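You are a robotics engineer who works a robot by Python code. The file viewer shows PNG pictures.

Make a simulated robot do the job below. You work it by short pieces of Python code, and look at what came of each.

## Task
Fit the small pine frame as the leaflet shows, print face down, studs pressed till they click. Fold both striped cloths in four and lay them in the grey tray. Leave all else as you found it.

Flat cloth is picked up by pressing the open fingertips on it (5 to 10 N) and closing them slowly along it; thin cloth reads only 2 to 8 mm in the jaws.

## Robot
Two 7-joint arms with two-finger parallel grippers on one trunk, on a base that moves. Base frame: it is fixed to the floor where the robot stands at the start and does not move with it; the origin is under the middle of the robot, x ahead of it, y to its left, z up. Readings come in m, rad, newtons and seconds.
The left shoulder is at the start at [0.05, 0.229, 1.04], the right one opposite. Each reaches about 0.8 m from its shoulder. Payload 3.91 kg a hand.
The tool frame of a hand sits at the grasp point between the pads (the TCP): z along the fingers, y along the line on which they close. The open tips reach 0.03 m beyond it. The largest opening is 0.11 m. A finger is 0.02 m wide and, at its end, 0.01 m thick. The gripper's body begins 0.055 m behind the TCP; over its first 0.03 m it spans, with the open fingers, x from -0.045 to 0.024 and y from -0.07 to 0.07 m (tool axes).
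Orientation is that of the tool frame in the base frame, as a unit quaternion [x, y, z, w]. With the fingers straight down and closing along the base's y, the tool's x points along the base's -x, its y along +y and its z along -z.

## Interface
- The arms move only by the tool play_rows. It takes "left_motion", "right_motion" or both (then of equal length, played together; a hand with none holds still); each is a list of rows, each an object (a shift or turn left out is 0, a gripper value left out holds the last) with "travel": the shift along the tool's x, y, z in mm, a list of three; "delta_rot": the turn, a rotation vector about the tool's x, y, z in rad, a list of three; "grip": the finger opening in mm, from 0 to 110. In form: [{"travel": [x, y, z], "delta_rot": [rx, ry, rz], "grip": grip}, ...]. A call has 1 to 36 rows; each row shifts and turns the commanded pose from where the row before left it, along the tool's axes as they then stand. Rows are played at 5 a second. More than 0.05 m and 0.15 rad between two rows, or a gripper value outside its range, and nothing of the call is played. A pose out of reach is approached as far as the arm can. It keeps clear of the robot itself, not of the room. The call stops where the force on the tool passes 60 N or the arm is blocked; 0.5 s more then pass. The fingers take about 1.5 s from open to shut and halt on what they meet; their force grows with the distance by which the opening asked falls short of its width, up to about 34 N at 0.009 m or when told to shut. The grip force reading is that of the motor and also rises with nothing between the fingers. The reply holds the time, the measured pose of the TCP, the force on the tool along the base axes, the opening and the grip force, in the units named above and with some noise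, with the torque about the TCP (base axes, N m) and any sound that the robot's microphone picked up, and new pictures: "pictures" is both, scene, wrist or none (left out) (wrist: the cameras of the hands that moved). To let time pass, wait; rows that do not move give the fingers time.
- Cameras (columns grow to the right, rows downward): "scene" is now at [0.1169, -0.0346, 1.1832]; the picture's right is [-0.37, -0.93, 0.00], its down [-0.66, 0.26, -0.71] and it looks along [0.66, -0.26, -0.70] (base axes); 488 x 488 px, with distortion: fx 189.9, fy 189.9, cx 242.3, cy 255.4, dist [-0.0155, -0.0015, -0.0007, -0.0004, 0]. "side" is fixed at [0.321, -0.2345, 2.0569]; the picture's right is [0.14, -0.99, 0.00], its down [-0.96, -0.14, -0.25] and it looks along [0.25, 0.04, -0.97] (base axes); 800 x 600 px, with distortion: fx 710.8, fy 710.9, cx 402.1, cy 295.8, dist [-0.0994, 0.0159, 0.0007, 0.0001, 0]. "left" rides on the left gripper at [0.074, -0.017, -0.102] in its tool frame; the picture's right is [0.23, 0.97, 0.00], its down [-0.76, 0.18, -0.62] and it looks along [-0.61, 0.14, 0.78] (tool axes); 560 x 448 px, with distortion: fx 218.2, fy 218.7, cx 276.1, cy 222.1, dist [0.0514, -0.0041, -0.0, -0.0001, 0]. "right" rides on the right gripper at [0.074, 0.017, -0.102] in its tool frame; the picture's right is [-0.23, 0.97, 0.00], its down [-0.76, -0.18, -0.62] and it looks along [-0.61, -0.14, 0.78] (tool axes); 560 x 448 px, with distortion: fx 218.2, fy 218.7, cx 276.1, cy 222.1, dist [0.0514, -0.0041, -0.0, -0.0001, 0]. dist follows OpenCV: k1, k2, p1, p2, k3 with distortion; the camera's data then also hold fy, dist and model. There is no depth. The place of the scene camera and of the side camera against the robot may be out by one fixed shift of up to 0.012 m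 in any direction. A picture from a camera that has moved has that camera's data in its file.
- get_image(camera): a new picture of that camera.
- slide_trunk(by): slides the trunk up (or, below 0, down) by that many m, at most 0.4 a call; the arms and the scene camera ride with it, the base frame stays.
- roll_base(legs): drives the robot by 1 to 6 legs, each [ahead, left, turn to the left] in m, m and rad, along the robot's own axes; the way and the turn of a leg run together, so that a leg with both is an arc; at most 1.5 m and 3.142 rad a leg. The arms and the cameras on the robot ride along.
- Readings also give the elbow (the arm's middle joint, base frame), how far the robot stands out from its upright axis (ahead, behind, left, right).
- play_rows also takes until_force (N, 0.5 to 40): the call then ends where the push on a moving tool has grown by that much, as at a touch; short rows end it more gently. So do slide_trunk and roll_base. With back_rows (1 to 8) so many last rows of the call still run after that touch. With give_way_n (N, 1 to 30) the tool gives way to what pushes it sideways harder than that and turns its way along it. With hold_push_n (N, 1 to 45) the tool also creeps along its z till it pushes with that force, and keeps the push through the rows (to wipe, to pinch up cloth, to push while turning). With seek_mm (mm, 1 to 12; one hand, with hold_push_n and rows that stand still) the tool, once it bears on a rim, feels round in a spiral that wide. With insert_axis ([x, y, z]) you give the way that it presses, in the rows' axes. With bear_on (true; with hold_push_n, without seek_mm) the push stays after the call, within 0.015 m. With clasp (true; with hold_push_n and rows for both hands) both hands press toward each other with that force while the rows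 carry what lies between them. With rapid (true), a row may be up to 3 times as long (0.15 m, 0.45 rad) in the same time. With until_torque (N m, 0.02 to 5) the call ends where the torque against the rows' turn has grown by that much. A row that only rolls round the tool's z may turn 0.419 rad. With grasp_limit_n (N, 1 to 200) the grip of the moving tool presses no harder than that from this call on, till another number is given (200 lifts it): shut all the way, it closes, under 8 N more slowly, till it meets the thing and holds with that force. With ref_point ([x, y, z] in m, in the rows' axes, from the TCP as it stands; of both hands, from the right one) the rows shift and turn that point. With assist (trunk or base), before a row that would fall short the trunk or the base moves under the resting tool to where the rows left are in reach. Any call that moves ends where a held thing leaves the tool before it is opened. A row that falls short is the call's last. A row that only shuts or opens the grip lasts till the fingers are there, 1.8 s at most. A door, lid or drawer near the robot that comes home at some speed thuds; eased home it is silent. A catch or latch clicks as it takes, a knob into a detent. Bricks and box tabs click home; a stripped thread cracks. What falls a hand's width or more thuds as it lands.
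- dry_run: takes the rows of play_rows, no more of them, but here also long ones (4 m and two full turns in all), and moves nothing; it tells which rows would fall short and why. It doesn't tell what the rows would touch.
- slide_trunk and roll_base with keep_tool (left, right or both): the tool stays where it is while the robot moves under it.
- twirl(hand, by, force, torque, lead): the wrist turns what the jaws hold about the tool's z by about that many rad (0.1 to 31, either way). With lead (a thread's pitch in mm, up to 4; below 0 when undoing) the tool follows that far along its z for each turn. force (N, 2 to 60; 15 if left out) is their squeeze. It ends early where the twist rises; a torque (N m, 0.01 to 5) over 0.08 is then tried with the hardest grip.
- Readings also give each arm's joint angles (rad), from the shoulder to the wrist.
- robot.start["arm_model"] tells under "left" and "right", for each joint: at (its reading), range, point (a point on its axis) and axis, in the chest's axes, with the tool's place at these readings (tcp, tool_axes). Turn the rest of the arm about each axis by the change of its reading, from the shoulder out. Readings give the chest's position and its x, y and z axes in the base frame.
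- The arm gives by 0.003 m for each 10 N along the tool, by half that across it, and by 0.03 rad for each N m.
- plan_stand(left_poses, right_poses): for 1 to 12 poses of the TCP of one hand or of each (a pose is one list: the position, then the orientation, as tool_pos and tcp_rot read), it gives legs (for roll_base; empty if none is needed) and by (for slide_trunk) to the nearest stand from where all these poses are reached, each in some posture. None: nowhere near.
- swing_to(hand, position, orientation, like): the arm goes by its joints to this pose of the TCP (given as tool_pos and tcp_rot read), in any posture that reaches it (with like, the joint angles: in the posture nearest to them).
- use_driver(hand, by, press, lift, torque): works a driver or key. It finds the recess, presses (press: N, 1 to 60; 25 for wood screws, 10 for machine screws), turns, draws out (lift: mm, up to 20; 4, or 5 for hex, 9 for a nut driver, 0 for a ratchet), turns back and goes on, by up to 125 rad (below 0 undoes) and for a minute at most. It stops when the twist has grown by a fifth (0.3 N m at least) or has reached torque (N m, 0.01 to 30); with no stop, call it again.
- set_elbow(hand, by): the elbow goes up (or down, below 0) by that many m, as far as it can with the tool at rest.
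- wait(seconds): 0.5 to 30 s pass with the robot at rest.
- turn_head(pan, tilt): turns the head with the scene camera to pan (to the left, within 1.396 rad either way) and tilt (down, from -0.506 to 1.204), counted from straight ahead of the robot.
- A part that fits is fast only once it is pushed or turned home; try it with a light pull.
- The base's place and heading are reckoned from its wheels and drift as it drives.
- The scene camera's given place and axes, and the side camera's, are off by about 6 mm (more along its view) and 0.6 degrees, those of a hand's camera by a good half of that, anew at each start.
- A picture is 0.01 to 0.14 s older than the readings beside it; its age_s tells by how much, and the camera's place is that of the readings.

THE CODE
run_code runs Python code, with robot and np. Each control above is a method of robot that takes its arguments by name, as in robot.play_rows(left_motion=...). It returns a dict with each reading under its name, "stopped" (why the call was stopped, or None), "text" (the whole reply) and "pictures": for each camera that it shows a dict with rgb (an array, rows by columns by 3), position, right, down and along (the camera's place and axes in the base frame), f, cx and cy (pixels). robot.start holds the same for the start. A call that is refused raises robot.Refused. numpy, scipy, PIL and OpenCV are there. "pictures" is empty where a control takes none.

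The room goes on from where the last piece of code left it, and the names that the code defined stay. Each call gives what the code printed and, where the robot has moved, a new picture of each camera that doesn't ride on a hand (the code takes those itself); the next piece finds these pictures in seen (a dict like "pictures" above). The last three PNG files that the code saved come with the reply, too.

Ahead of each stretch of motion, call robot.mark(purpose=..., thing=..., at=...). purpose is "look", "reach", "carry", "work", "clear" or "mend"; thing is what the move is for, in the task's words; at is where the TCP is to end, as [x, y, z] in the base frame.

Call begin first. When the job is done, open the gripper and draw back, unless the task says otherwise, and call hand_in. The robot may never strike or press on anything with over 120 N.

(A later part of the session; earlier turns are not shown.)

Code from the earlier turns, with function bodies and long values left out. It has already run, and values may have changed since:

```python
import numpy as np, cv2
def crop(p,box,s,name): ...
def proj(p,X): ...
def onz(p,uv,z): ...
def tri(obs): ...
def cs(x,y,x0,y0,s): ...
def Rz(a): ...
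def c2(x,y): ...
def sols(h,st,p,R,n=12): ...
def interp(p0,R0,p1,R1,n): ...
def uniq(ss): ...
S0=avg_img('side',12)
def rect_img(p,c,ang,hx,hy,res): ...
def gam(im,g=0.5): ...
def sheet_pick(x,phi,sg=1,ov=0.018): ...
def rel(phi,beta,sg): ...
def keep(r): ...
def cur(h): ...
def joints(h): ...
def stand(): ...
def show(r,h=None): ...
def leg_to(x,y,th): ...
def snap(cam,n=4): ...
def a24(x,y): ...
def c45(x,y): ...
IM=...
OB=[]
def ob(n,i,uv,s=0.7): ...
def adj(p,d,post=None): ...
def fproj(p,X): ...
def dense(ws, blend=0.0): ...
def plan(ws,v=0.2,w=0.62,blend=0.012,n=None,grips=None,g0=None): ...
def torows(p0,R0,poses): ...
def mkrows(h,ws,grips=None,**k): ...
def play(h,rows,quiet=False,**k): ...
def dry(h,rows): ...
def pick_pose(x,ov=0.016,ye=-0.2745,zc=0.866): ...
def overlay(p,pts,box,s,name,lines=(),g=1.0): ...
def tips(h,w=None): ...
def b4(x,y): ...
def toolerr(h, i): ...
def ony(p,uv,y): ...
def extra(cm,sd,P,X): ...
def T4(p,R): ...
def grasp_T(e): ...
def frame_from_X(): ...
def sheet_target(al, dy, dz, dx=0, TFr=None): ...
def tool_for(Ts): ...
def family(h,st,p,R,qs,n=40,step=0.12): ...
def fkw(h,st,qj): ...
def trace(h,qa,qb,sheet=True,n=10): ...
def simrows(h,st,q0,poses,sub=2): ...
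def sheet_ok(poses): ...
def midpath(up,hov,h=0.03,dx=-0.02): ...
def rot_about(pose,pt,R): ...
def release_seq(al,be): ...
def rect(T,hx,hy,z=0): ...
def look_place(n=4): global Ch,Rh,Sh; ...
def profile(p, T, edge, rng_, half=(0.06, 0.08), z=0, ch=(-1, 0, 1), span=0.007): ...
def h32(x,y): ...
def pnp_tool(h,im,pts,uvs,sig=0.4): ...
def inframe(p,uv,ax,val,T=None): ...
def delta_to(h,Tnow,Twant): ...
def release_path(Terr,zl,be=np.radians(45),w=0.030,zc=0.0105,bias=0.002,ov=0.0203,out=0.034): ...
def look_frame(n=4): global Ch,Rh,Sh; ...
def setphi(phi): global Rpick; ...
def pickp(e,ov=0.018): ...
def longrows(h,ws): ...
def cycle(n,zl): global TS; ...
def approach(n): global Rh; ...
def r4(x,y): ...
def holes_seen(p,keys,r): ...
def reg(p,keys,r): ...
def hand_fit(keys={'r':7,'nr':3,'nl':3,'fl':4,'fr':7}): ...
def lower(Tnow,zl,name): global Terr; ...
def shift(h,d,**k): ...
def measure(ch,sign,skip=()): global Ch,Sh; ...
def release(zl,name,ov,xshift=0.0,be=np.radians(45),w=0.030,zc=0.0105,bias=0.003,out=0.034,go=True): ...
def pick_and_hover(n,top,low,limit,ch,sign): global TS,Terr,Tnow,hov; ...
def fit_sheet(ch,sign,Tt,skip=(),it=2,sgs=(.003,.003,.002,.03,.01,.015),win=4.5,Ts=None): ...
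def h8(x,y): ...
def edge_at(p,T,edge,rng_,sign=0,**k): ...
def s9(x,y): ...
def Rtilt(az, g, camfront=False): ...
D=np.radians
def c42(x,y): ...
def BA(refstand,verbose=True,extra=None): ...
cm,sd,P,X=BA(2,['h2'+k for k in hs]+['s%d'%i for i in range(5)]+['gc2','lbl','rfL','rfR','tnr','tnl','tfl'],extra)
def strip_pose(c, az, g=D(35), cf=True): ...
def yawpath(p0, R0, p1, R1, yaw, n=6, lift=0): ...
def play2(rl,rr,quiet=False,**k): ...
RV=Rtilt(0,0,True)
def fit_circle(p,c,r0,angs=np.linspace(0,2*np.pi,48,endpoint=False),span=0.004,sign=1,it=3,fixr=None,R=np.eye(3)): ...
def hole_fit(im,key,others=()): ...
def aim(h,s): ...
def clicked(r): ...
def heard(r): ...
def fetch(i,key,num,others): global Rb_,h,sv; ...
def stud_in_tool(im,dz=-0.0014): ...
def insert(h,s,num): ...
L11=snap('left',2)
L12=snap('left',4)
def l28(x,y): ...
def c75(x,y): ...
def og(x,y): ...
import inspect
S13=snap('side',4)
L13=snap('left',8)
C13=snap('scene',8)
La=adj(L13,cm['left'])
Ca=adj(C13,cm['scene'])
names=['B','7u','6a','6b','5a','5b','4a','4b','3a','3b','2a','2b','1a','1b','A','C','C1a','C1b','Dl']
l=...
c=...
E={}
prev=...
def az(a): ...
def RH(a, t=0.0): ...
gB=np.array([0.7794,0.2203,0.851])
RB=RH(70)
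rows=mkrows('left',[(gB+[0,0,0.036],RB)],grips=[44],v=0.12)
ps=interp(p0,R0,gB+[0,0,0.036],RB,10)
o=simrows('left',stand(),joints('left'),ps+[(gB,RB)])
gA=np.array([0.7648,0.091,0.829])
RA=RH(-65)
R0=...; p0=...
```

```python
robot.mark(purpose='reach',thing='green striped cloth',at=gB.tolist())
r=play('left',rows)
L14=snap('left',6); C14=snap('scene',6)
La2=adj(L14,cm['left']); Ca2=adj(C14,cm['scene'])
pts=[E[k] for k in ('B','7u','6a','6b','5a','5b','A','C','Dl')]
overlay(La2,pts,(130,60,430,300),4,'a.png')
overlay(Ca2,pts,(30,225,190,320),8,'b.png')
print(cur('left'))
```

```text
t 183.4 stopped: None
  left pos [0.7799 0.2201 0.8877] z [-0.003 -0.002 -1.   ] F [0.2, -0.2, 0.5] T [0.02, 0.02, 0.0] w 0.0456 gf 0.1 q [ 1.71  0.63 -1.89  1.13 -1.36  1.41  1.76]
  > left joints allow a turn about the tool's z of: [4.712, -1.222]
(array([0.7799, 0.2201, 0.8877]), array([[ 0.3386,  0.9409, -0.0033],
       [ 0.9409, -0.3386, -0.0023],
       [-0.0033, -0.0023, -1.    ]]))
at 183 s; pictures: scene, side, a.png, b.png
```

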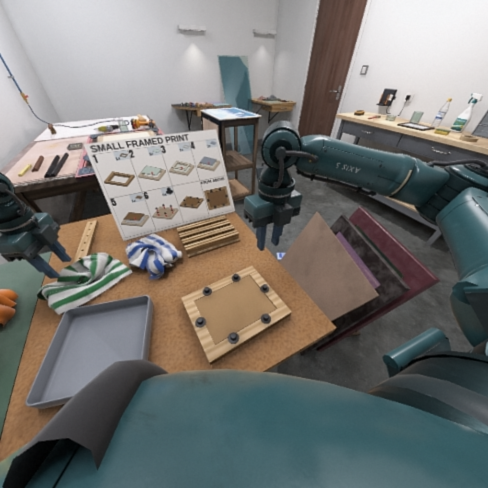

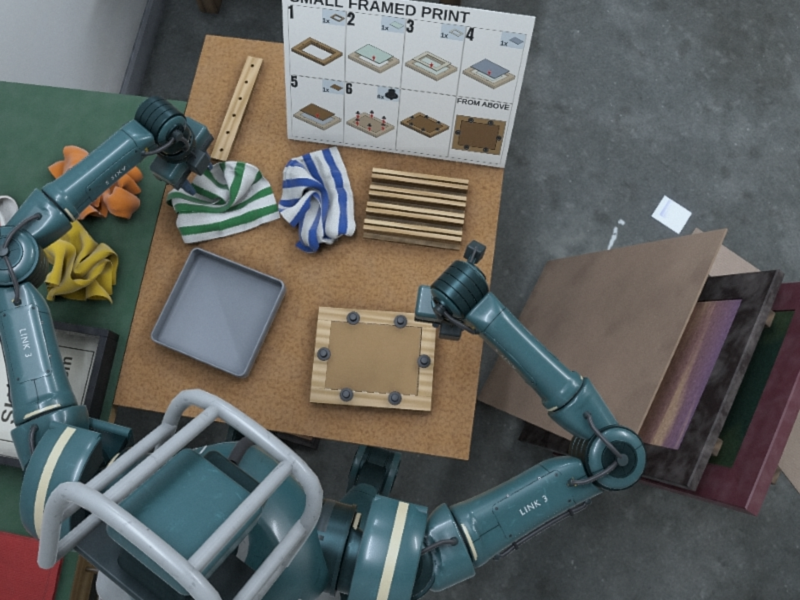

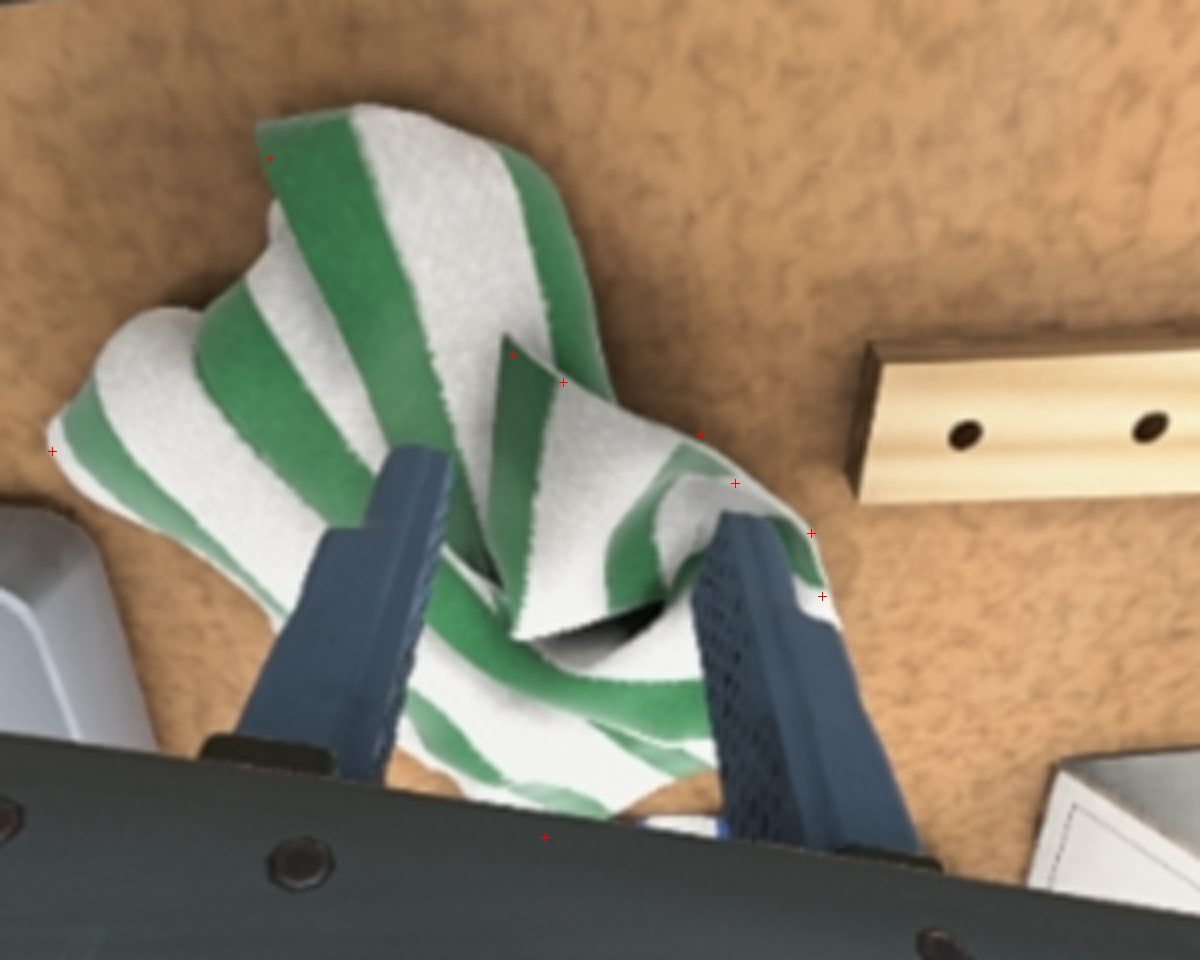

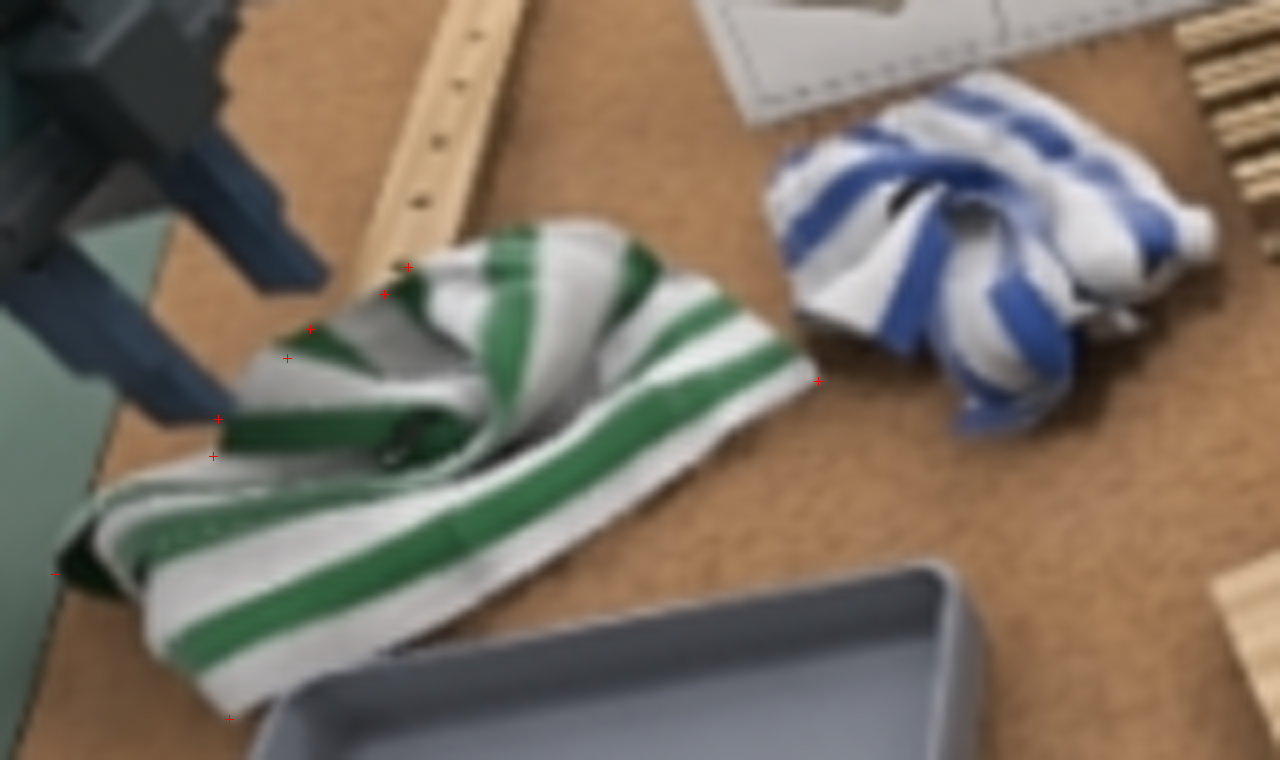

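```python
def t3(a_,b_,c_=None):
    ob_=[(La,cs(a_[0],a_[1],180,40,5)),(La2,cs(b_[0],b_[1],130,60,4))]
    if c_: ob_.append((Ca2,cs(c_[0],c_[1],30,225,8)))
    p,e=tri(ob_); return np.round(p,4),np.round(e,1)
print('B',t3((238,490),(505,335)),t3((238,490),(505,335),(222,450)))
print('7u',t3((252,428),(556,375)),t3((252,428),(556,375),(224,415)))
print('6a',t3((312,283),(685,443)),t3((312,283),(685,443),(285,345)))
print('lobe out',t3((115,465),(497,147)))
print('lobe green out',t3((50,595),(352,110)))
# curve-curve: lobe boundary in view 2 vs polyline in view 1
def curve(cam_b,uvs_b,cam_a,poly_a,zs=np.arange(0.795,0.87,0.0005)):
    out=[]
    P=np.array(poly_a,float)
    for uv in uvs_b:
        best=None
        for z in zs:
            X=onz(cam_b,uv,z); q=np.array(proj(cam_a,X)).ravel()[:2]
            for i in range(len(P)-1):
                d=P[i+1]-P[i]; t=np.clip((q-P[i])@d/(d@d),0,1); e=np.linalg.norm(q-P[i]-t*d)
                if best is None or e<best[0]: best=(e,X)
        out.append(best); print(np.round(best[1],4),round(best[0],2))
    return out
curve(La2,[cs(x,y,130,60,4) for x,y in [(520,200),(535,270),(548,330)]],La,[cs(x,y,180,40,5) for x,y in [(115,465),(170,455),(248,445)]])
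print('stripe7 inner boundary')
curve(La2,[cs(x,y,130,60,4) for x,y in [(548,420),(538,480),(530,540)]],La,[cs(x,y,180,40,5) for x,y in [(252,428),(330,455),(420,485),(540,510)]])
print('flap edge')
curve(La2,[cs(x,y,130,60,4) for x,y in [(497,400),(490,470),(488,530)]],La,[cs(x,y,180,40,5) for x,y in [(238,490),(330,515),(420,540),(470,548)]])
print('stripe6')
curve(La2,[cs(x,y,130,60,4) for x,y in [(655,480),(625,520),(608,560)]],La,[cs(x,y,180,40,5) for x,y in [(312,283),(390,340),(460,395),(520,415)]])
print(tips('left'))
```

```text
B (array([0.7689, 0.2433, 0.8244]), array([0.2, 0.2])) (array([0.77  , 0.242 , 0.8264]), array([1.6, 2.3, 3.8]))
7u (array([0.7781, 0.2383, 0.8343]), array([0.1, 0.1])) (array([0.7788, 0.2373, 0.834 ]), array([1.2, 1.3, 2.4]))
6a (array([0.8002, 0.2244, 0.8391]), array([0.3, 0.3])) (array([0.8017, 0.2223, 0.8366]), array([2.5, 1.3, 3.6]))
lobe out (array([0.7742, 0.2701, 0.8119]), array([2.9, 2.9]))
lobe green out (array([0.7514, 0.2816, 0.8259]), array([0.2, 0.2]))
[0.7753 0.2648 0.821 ] 0.0
[0.7762 0.2537 0.823 ] 0.07
[0.7769 0.243  0.8235] 0.06
stripe7 inner boundary
[0.775  0.2292 0.8325] 0.0
[0.77   0.2131 0.825 ] 0.02
[0.7658 0.1985 0.8245] 0.01
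flap edge
[0.7653 0.2326 0.828 ] 0.0
[0.7605 0.2169 0.8255] 0.01
[0.7565 0.2008 0.822 ] 0.04
stripe6
[0.7943 0.216  0.8365] 0.01
[0.7875 0.2061 0.8335] 0.02
[0.7836 0.2058 0.8475] 0.04
[array([0.8046, 0.2217, 0.8576]), array([0.8141, 0.2183, 0.8576]), array([0.7617, 0.2372, 0.8577]), array([0.7523, 0.2405, 0.8577]), array([0.7979, 0.2029, 0.8577]), array([0.8073, 0.1995, 0.8577]), array([0.755 , 0.2183, 0.8578]), array([0.7456, 0.2217, 0.8578])]
at 183 s; pictures: none, as the robot has not moved
```

```python
gB=np.array([0.7800,0.2210,0.850])
robot.mark(purpose='reach',thing='green striped cloth',at=gB.tolist())
rows=mkrows('left',[(gB,RB)],v=0.05)
rows+= [{'grip':g} for g in (39,33,27,21,15)]+[{'grip':0},{},{}]
r=play('left',rows,grasp_limit_n=200)
L15=snap('left',4); C15=snap('scene',4)
crop(L15,(130,60,430,300),4,'a.png'); crop(C15,(30,225,190,320),8,'b.png')
```

```text
t 188.1 stopped: None
  left pos [0.7799 0.2207 0.8493] z [-0.002 -0.001 -1.   ] F [0.1, -0.4, 0.3] T [0.06, 0.0, 0.0] w 0.0025 gf 34.0 q [ 1.64  0.62 -1.9   1.11 -1.39  1.34  1.75]
  > left joints allow a turn about the tool's z of: [4.712, -1.222]
at 188 s; pictures: scene, side, a.png, b.png
```

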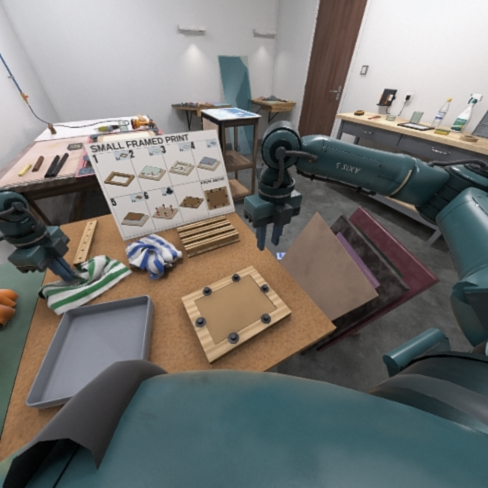

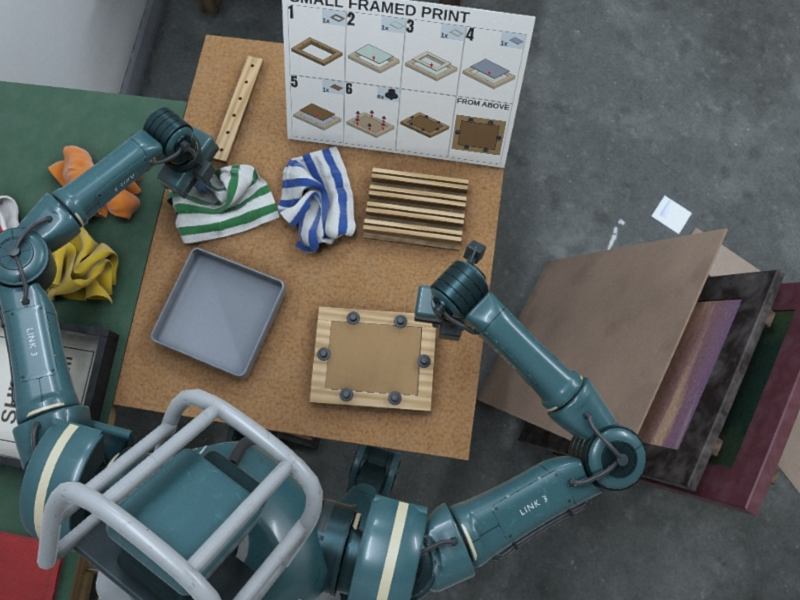

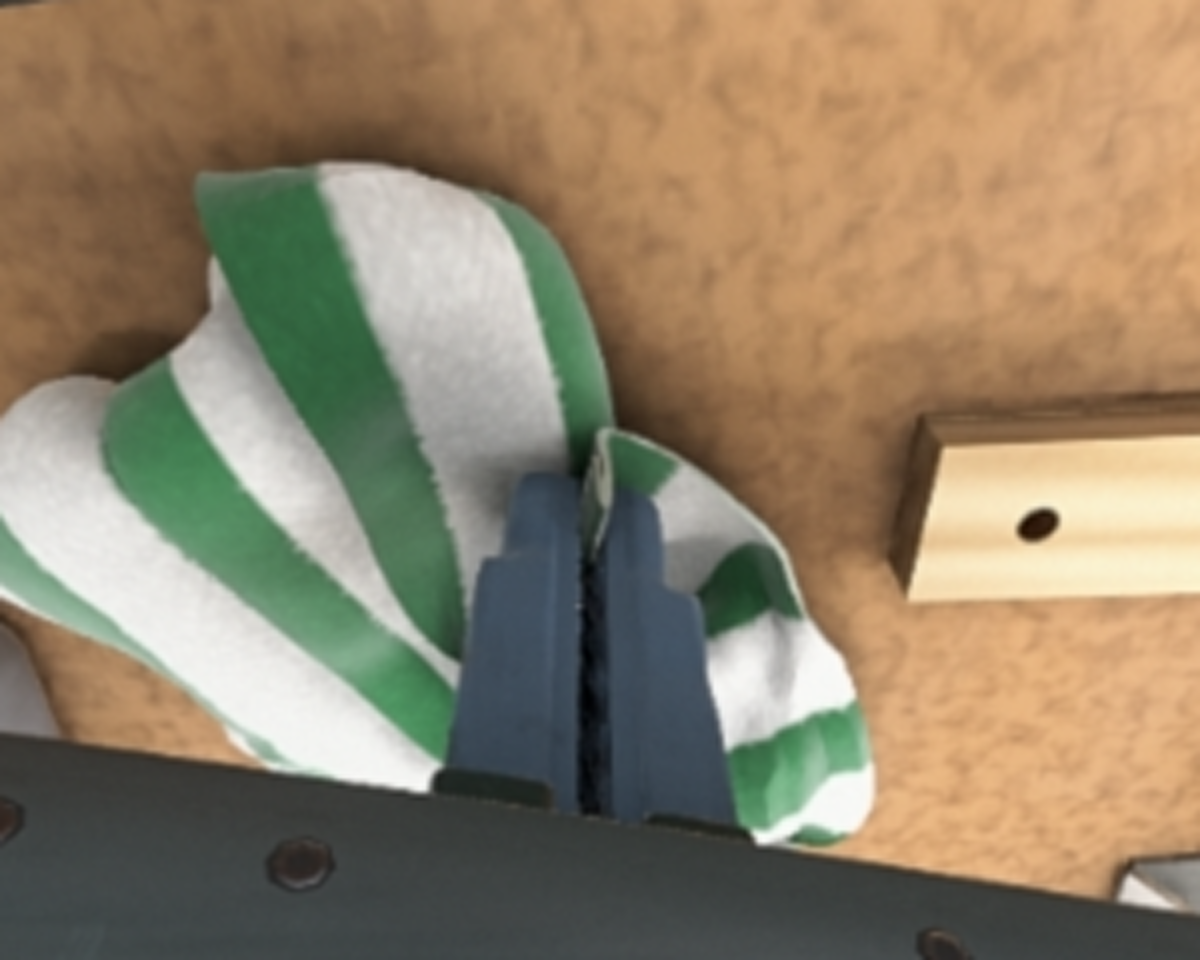

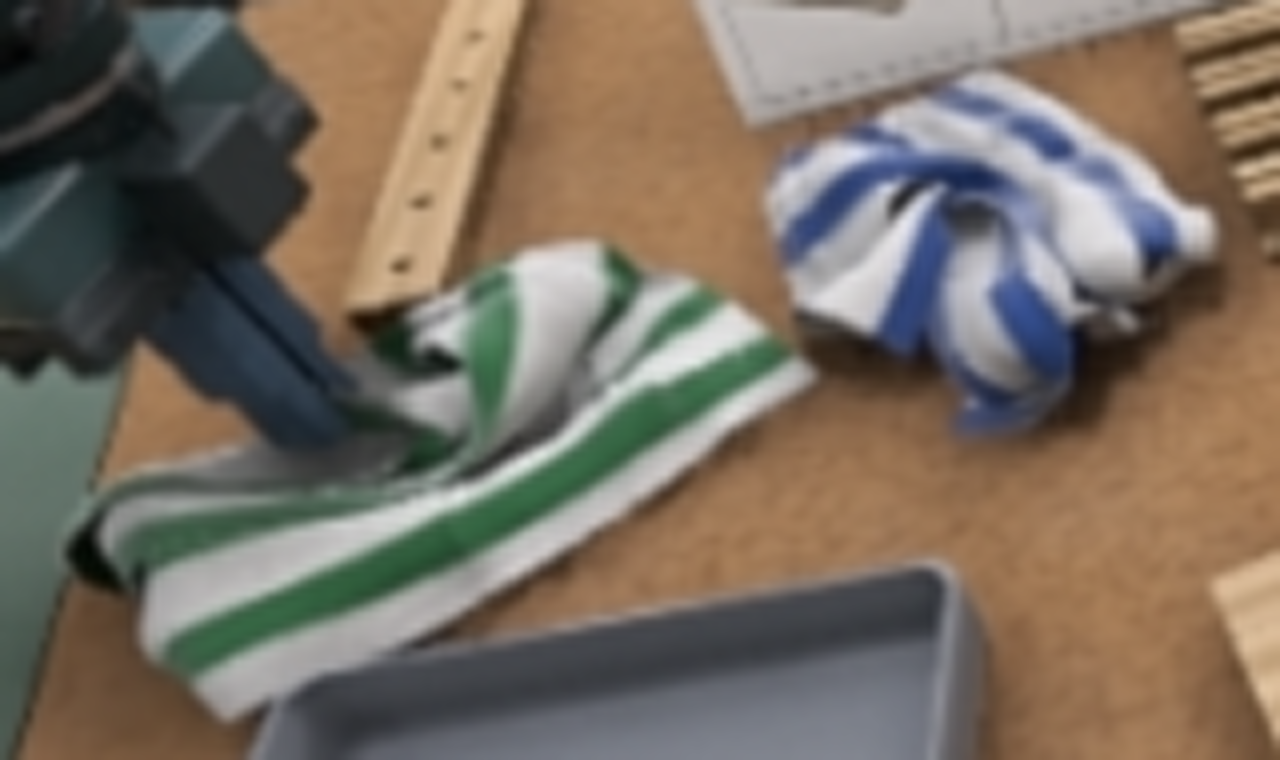

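```python
pL=np.array([0.745,0.252,0.892]); RL=RH(45)
robot.mark(purpose='work',thing='green striped cloth',at=pL.tolist())
rows=mkrows('left',[(gB+[-0.004,0.004,0.025],RH(65)),(pL,RL)],v=0.07)
r=play('left',rows)
L16=snap('left',4); C16=snap('scene',6); S16=snap('side',6)
crop(L16,(60,0,480,330),3,'a.png'); crop(C16,(10,215,190,330),7,'b.png'); crop(S16,(150,125,370,265),6,'c.png')
```

```text
t 189.8 stopped: None
  left pos [0.7443 0.2523 0.892 ] z [ 0.003 -0.001 -1.   ] F [0.3, -0.3, 0.4] T [0.04, 0.03, 0.04] w 0.0025 gf 34.2 q [ 1.74  0.81 -1.87  1.35 -1.42  1.42  1.38]
  > left joints allow a turn about the tool's z of: [4.363, -1.571]
at 190 s; pictures: scene, side, a.png, b.png, c.png
```

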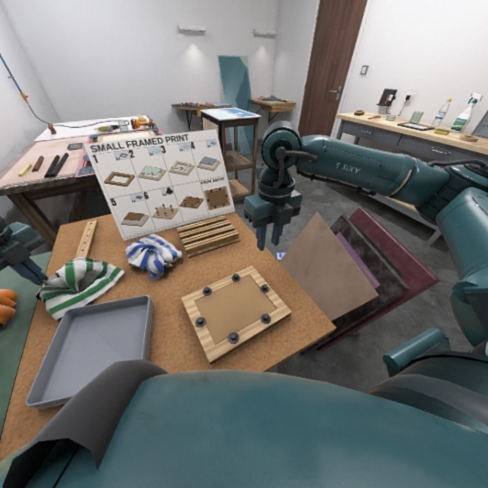

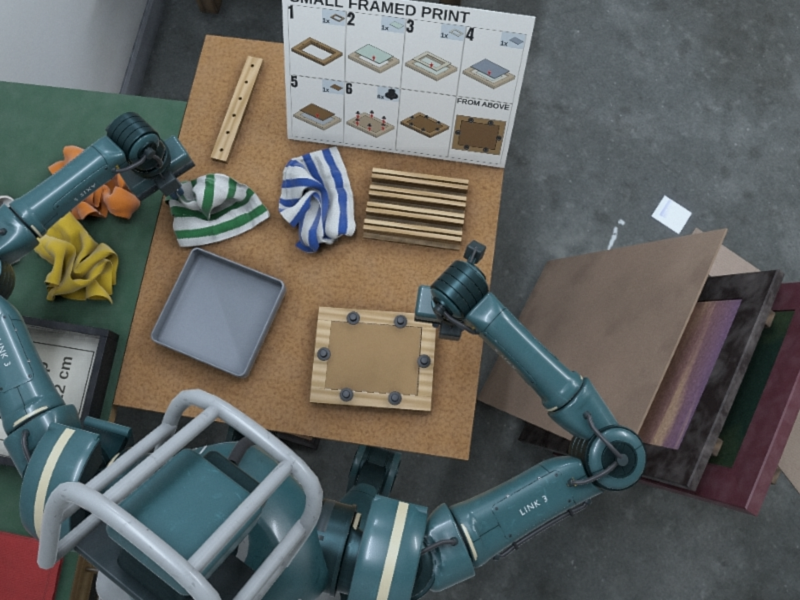

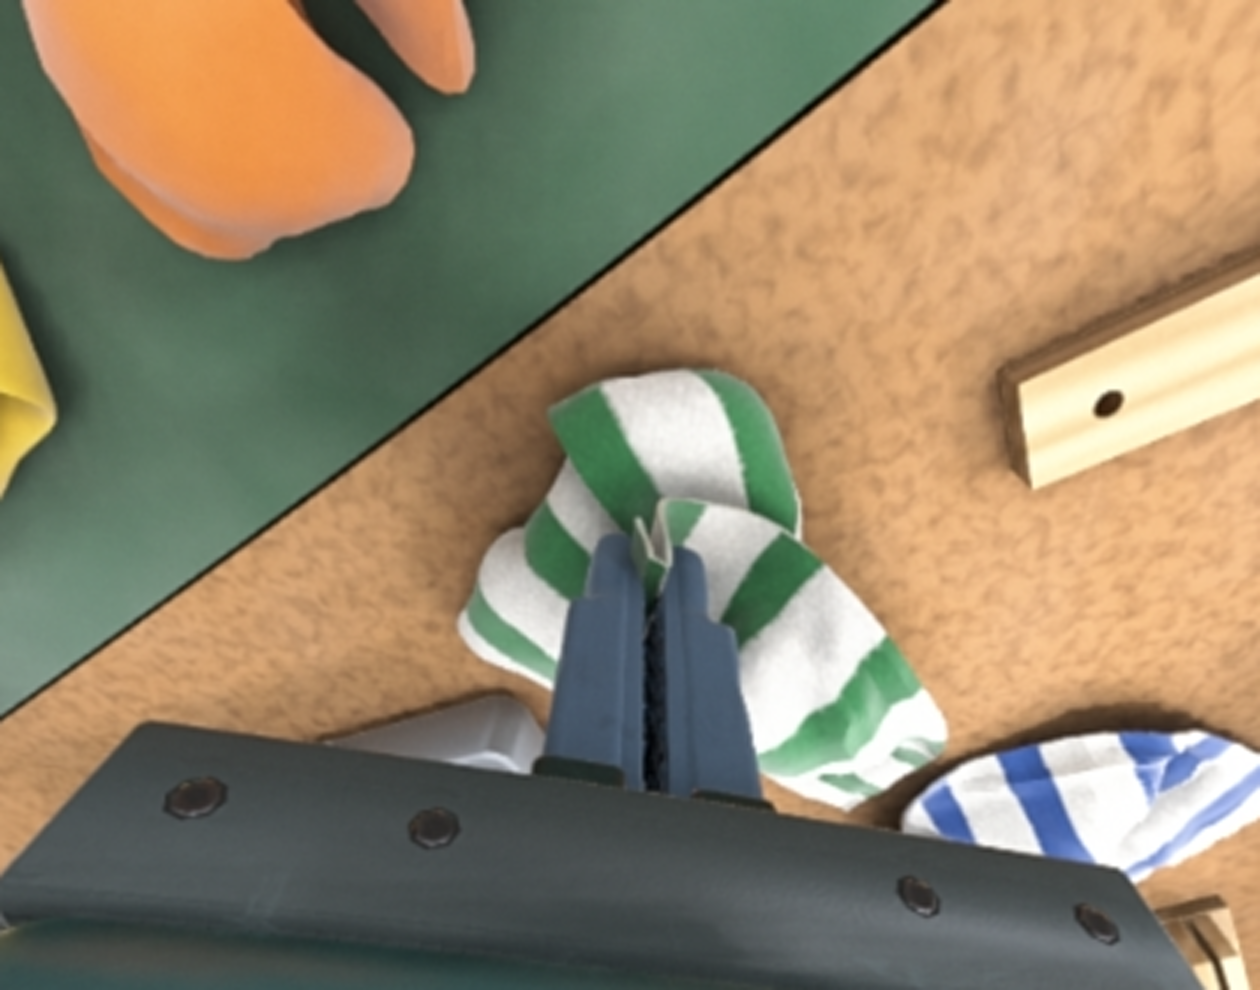

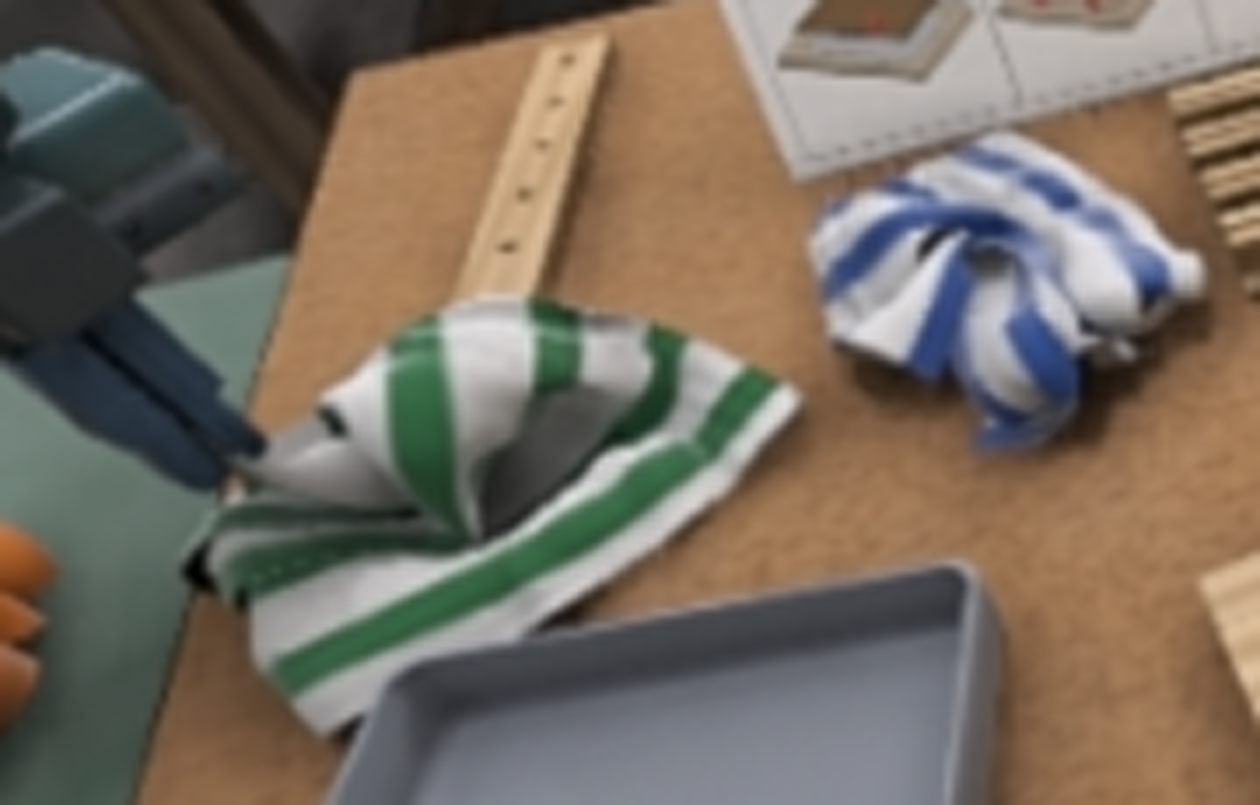

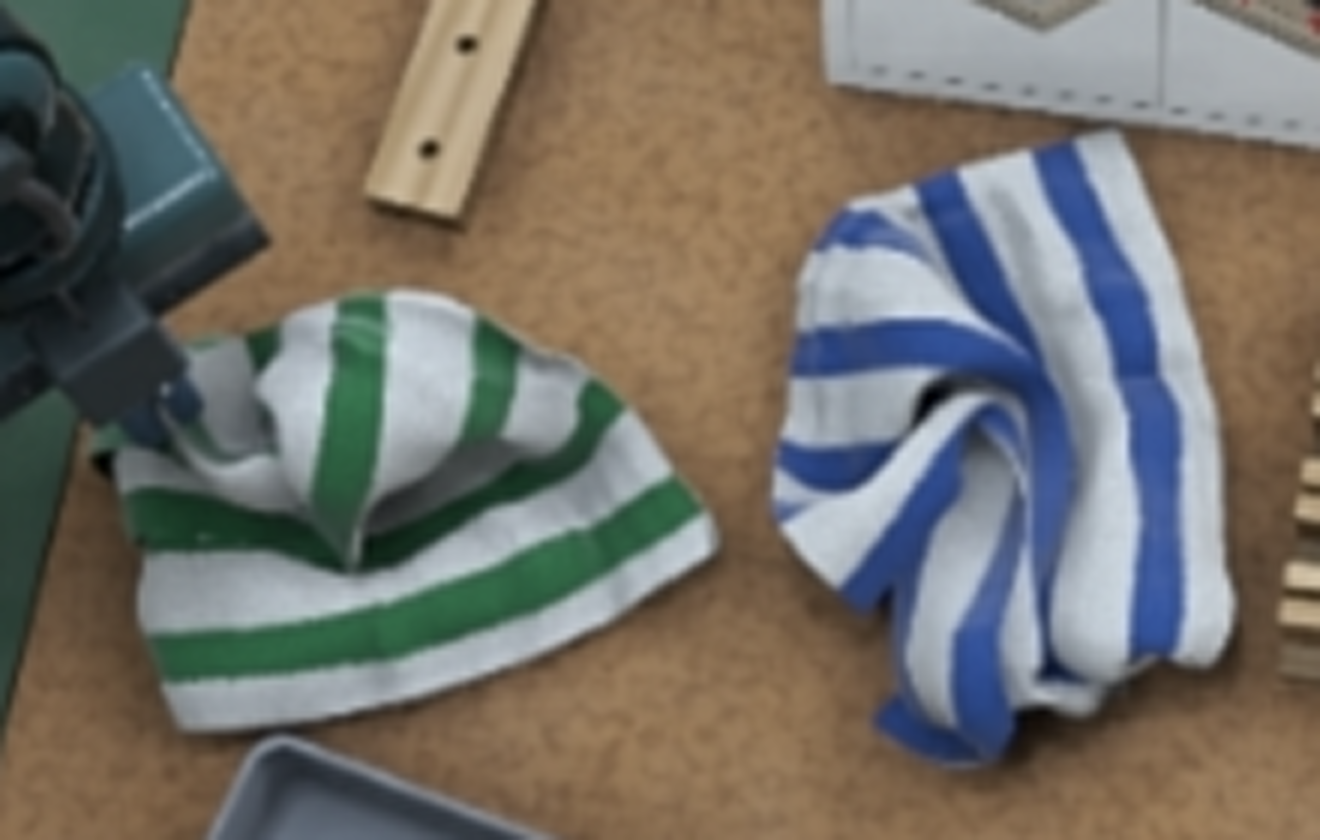

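```python
Ca3=adj(C16,cm['scene']); Sa3=adj(S16,cm['side'])
F={}
for n,c_,s_ in [('A',(803,398),(720,545)),('1b',(782,382),(703,510)),('1a',(750,366),(673,474)),('2b',(688,338),(627,408)),('2a',(648,322),(588,376)),('3b',(582,312),(522,345)),('C',(325,738),(182,732)),('k1',(690,445),(590,530))]:
    p,e=tri([(Ca3,cs(*c_,10,215,7)),(Sa3,cs(*s_,150,125,6))]); F[n]=p; print(n,np.round(p,4),np.round(e,1))
print(np.round(onz(Sa3,cs(720,545,150,125,6),0.80),4),np.round(onz(Ca3,cs(803,398,10,215,7),0.80),4))
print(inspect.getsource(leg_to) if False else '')
import dis
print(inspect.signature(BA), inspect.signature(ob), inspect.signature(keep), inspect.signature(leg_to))
print(list(IM.keys()) if isinstance(IM,dict) else len(IM)); print(len(OB)); print(OB[-12:] if isinstance(OB,list) else list(OB.items())[-12:])
print({k:np.round(v,4) for k,v in cm.items()})
```

```text
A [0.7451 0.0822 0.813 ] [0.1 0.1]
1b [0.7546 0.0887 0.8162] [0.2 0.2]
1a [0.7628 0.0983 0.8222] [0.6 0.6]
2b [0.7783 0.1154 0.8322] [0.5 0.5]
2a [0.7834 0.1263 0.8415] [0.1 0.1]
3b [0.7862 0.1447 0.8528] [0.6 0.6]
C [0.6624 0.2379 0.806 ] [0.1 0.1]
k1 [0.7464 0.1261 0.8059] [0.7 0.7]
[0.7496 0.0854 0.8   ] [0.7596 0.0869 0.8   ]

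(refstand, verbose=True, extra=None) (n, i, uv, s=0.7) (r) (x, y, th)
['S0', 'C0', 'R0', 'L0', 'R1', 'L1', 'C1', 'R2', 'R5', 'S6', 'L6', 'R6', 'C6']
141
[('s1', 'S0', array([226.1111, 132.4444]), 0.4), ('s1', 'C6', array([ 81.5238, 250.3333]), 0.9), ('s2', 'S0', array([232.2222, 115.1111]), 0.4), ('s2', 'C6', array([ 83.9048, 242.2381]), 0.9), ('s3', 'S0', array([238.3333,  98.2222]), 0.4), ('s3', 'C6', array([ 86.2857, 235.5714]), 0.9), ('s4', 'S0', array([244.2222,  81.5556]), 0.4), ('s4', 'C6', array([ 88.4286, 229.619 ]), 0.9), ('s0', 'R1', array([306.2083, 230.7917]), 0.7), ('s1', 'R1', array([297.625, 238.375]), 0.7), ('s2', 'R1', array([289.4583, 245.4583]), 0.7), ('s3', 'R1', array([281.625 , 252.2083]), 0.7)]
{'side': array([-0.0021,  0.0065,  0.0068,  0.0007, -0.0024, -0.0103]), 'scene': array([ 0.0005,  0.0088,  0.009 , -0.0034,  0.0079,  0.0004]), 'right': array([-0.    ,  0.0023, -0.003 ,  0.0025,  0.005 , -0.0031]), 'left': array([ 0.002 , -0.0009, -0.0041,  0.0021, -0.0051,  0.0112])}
at 190 s; pictures: none, as the robot has not moved
```

```python
gA=np.array([0.757,0.107,0.829])
robot.mark(purpose='reach',thing='green striped cloth',at=gA.tolist())
r=robot.roll_base(legs=[[0,0,float(D(19))]],keep_tool='left'); keep(r)
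print(r['stopped']); print(r['text'][:1500])
print(stand(),cur('left')[0],cur('right')[0],np.round(joints('left'),2))
C17=snap('scene',6); S17=snap('side',6); L17=snap('left',4); R17=snap('right',4)
Ca4=adj(C17,cm['scene']); Sa4=adj(S17,cm['side'])
PT=[np.array(v) for v in F.values()]
overlay(Ca4,PT,(80,190,300,330),6,'b.png'); overlay(Sa4,PT,(150,125,370,265),6,'c.png')
```

```text
None
time: 193.4
left_tool_pos: [0.742, 0.2581, 0.8927]
left_tcp_rot: [0.921, 0.389, 0.0, -0.001]
left_force: [0.1, -0.2, 0.2]
left_ft_torque: [0.03, 0.0, 0.03]
left_grip_width: 0.0025
left_finger_force: 34.2
left_joint angles: [1.646, 0.18, -1.812, 0.782, -1.358, 1.464, 1.119]
left_elbow: [0.4529, 0.333, 1.1099]
right_tool_pos: [0.6325, -0.1235, 0.9395]
right_tcp_rot: [0.985, 0.173, 0.002, 0.001]
right_force: [-0.9, 0.2, -0.3]
right_ft_torque: [-0.02, -0.13, 0.01]
right_grip_width: 0.0302
right_finger_force: 0.0
right_joint angles: [1.47, 0.941, -1.323, 1.997, -1.562, 1.747, 0.963]
right_elbow: [0.5369, -0.4039, 1.0769]
trunk travel left (down, up): [-0.312, 0.191]
robot x, y, heading: [0.1758, -0.0192, 0.266]
stands out: [0.7, 0.3, 0.33, 0.53]
chest position: [0.1757, -0.0161, 1.0923]
chest axes: [[0.9656, 0.26, 0.0], [-0.26, 0.9656, 0.0001], [0.0, -0.0001, 1.0]]
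head pan, tilt: [-0.377, 0.782]
(0.1757, -0.0161, np.float64(0.26302444318223295), 1.0923) [0.742  0.2581 0.8927] [ 0.6325 -0.1235  0.9395] [ 1.65  0.18 -1.81  0.78 -1.36  1.46  1.12]
at 193 s; pictures: scene, side, b.png, c.png
```

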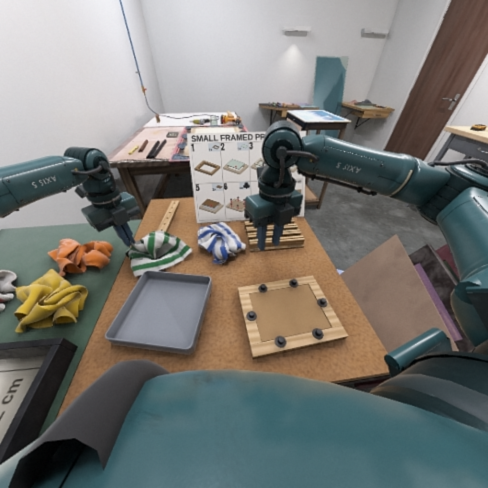

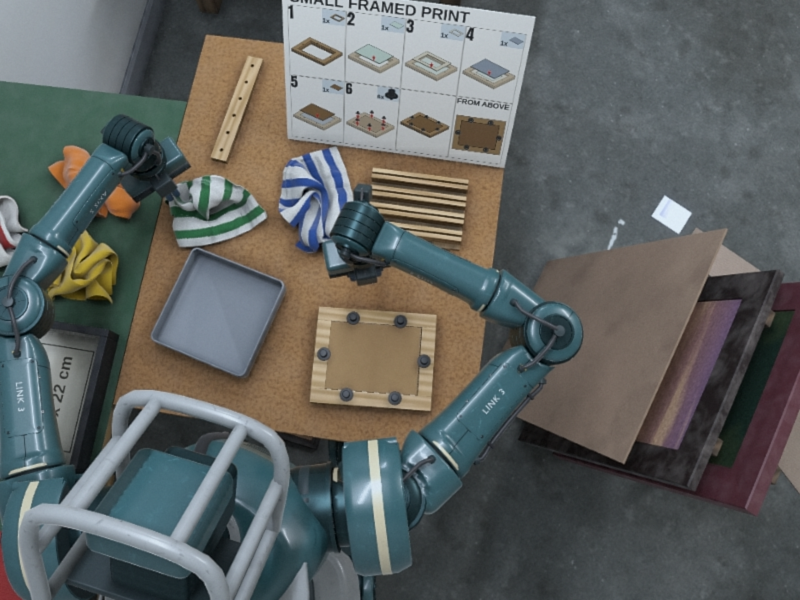

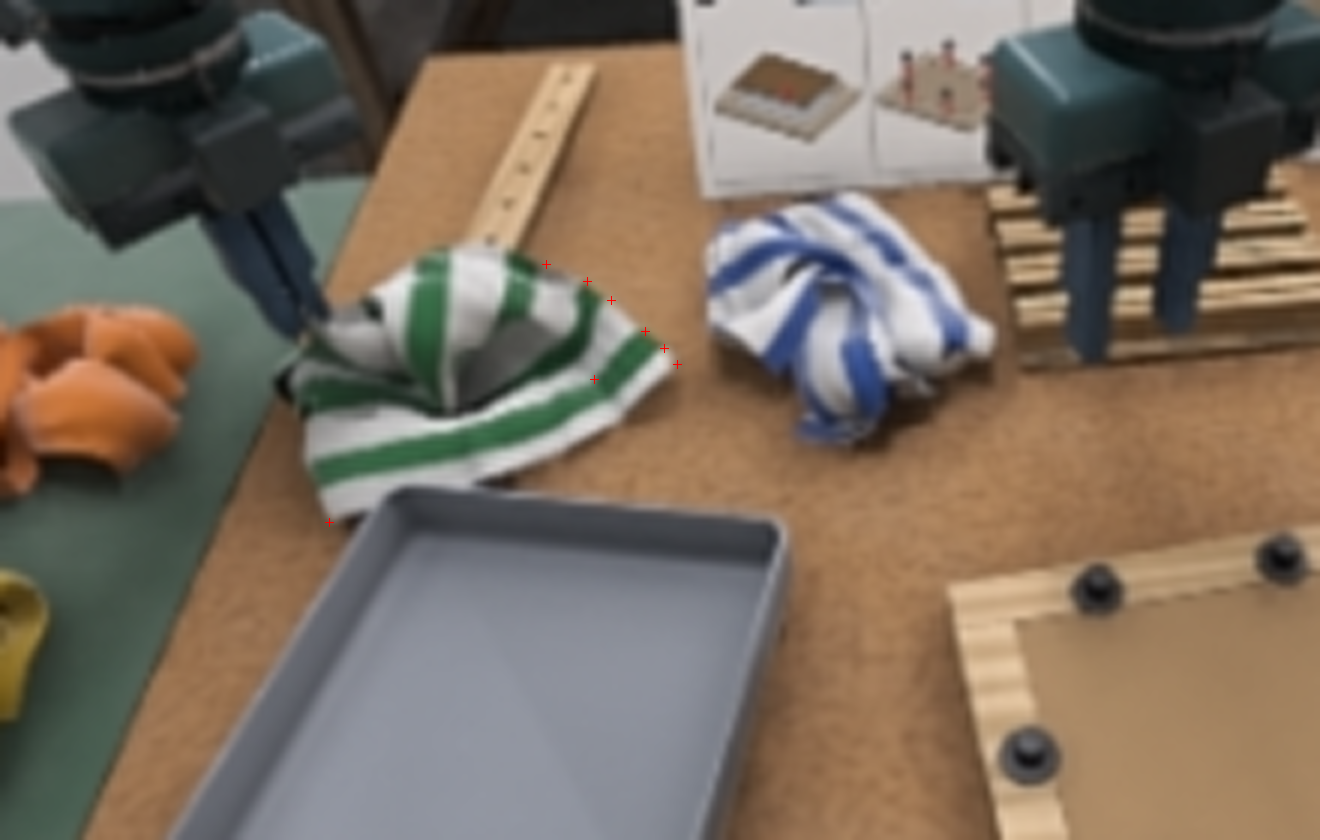

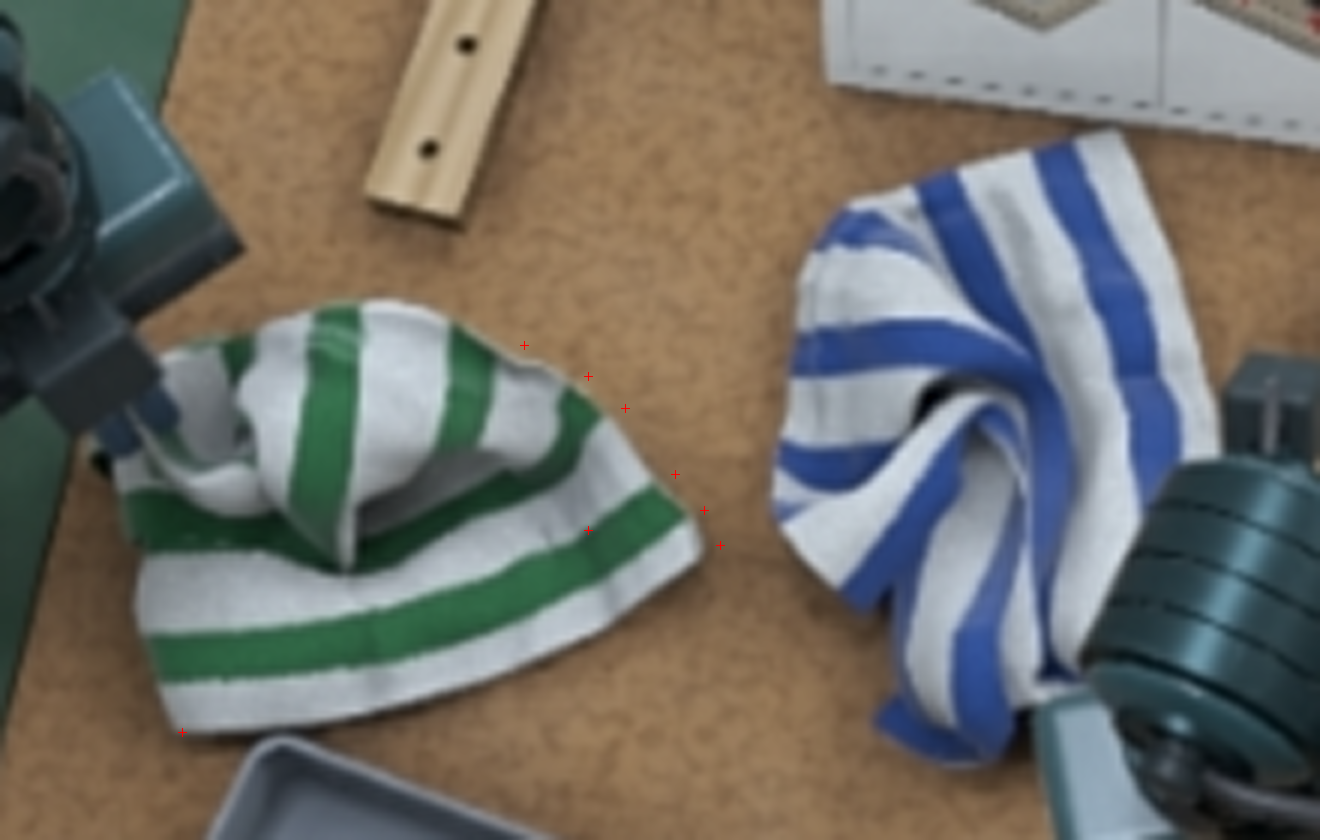

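```python
def ortho(p,z,x0,x1,y0,y1,res):
    xs=np.arange(x1,x0,-res); ys=np.arange(y1,y0,-res)
    X,Y=np.meshgrid(xs,ys,indexing='ij'); P=np.stack([X.ravel(),Y.ravel(),np.full(X.size,z)],1)
    uv=np.array(fproj(p,P)).reshape(X.shape+(2,)).astype(np.float32)
    return cv2.remap(p['rgb'].astype(np.float32),uv[...,0],uv[...,1],cv2.INTER_CUBIC)
def patchshift(pa,pb,c,z,h=0.025,res=0.0005,m=0.02):
    # where the patch round c (seen by pa) lies in pb
    A=ortho(pa,z,c[0]-h,c[0]+h,c[1]-h,c[1]+h,res).mean(2); B=ortho(pb,z,c[0]-h-m,c[0]+h+m,c[1]-h-m,c[1]+h+m,res).mean(2)
    A=cv2.GaussianBlur(A,(0,0),2);B=cv2.GaussianBlur(B,(0,0),2)
    R_=cv2.matchTemplate(B,A,cv2.TM_CCOEFF_NORMED); _,mx,_,l=cv2.minMaxLoc(R_)
    return np.array([m-l[1]*res,m-l[0]*res]),mx
def register(pa,pb,feats):
    P=[];Q=[]
    for n,c,z in feats:
        d,mx=patchshift(pa,pb,c,z); print(n,np.round(d,4),round(mx,2))
        if mx>0.8: P.append(np.array(c)); Q.append(np.array(c)+d)
    P=np.array(P);Q=np.array(Q); a=P-P.mean(0);b=Q-Q.mean(0)
    th=np.arctan2((a[:,0]*b[:,1]-a[:,1]*b[:,0]).sum(),(a*b).sum())
    Rm=np.array([[np.cos(th),-np.sin(th)],[np.sin(th),np.cos(th)]]); t=Q.mean(0)-Rm@P.mean(0)
    print('turn deg',np.degrees(th),'res',np.round(np.abs(P@Rm.T+t-Q).max(),4))
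    T=np.eye(4);T[:2,:2]=Rm;T[:2,3]=t; return T
feats=[('frameFL',(0.587,-0.04),0.8167),('frameNL',(0.416,-0.052),0.8167),('frameFR',(0.604,-0.25),0.8167),('frameNR',(0.433,-0.264),0.8167),('trayFR',(0.623,0.032),0.837),('trayFL',(0.66,0.2),0.837),('leaflet',(0.91,0.08),0.80),('strip',(1.06,0.205),0.815),('blue',(0.72,0.0),0.815)]
T2=register(Ca3,Ca4,feats)
print(np.round(T2,4))
def move_cam(p,T):
    q=dict(p); q['position']=T[:3,:3]@np.array(p['position'])+T[:3,3]
    for k in ('right','down','along'): q[k]=T[:3,:3]@np.array(p[k])
    return q
TW=T2.copy()
def side(n=6): return move_cam(adj(snap('side',n),cm['side']),TW)
def scene(n=6): return adj(snap('scene',n),cm['scene'])
def hand(h,n=6): return adj(snap(h,n),cm[h])
Sa4=move_cam(adj(S17,cm['side']),TW)
for n,c_,s_ in [('A',(675,366),(705,555)),('1b',(658,347),(690,516)),('1a',(637,330),(657,483)),('2b',(598,298),(602,415)),('2a',(578,283),(565,385)),('C',(328,522),(182,732))]:
    p,e=tri([(Ca4,cs(*c_,80,190,6)),(Sa4,cs(*s_,150,125,6))]); F[n]=p; print(n,np.round(p,4),np.round(e,1))
```

```text
frameFL [-0.001 -0.003] 0.99
frameNL [-0.001 -0.002] 0.95
frameFR [-0.002 -0.003] 0.99
frameNR [-0.002 -0.002] 0.99
trayFR [-0.0005 -0.0025] 0.99
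trayFL [ 0.    -0.001] 0.98
leaflet [-0.0015 -0.005 ] 0.97
strip [-0.0015 -0.004 ] 0.97
blue [-0.001 -0.005] 0.99
turn deg -0.208465214276312 res 0.002
[[ 1.      0.0036  0.     -0.0011]
 [-0.0036  1.      0.     -0.0006]
 [ 0.      0.      1.      0.    ]
 [ 0.      0.      0.      1.    ]]
A [0.7389 0.0817 0.8173] [0.1 0.1]
1b [0.7494 0.0891 0.8217] [1.4 1.4]
1a [0.756  0.0992 0.8287] [1.1 1.1]
2b [0.7717 0.1182 0.8389] [1.4 1.4]
2a [0.7772 0.1285 0.8455] [0.4 0.4]
C [0.6611 0.2355 0.808 ] [1.6 1.6]
at 193 s; pictures: none, as the robot has not moved
```

```python
gA=np.array([0.7418,0.1046,0.829]); RA=RH(-45)
p0,R0=cur('right')
pre=gA+[0,0,0.052]
rows=mkrows('right',[(np.array([0.725,0.06,0.925]),RH(-35)),(pre,RA)],grips=[34,34],v=0.18)
print(len(rows))
d=robot.dry_run(right_motion=longrows('right',[(np.array([0.725,0.06,0.925]),RH(-35)),(pre,RA),(gA,RA)])); print(d['text'][:600])
if 'every row is in reach' in d['text']:
    robot.mark(purpose='reach',thing='green striped cloth',at=gA.tolist())
    r=play('right',rows)
    Ra5=hand('right'); Ca5=scene()
    PT=[F[k] for k in ('A','1b','1a','2b','2a')]
    overlay(Ra5,PT,(130,60,430,300),4,'a.png'); overlay(Ca5,PT,(80,190,300,330),6,'b.png')
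```

```text
12
every row is in reach
t 196.1 stopped: None
  right pos [0.7416 0.1039 0.8805] z [-0.001 -0.002 -1.   ] F [-0.3, 0.0, -0.2] T [-0.01, -0.04, 0.01] w 0.0331 gf 0.1 q [ 1.46  0.09 -1.42  0.92 -1.74  1.61  1.87]
  > right joints allow a turn about the tool's z of: [1.047, -4.887]
at 196 s; pictures: scene, side, a.png, b.png
```

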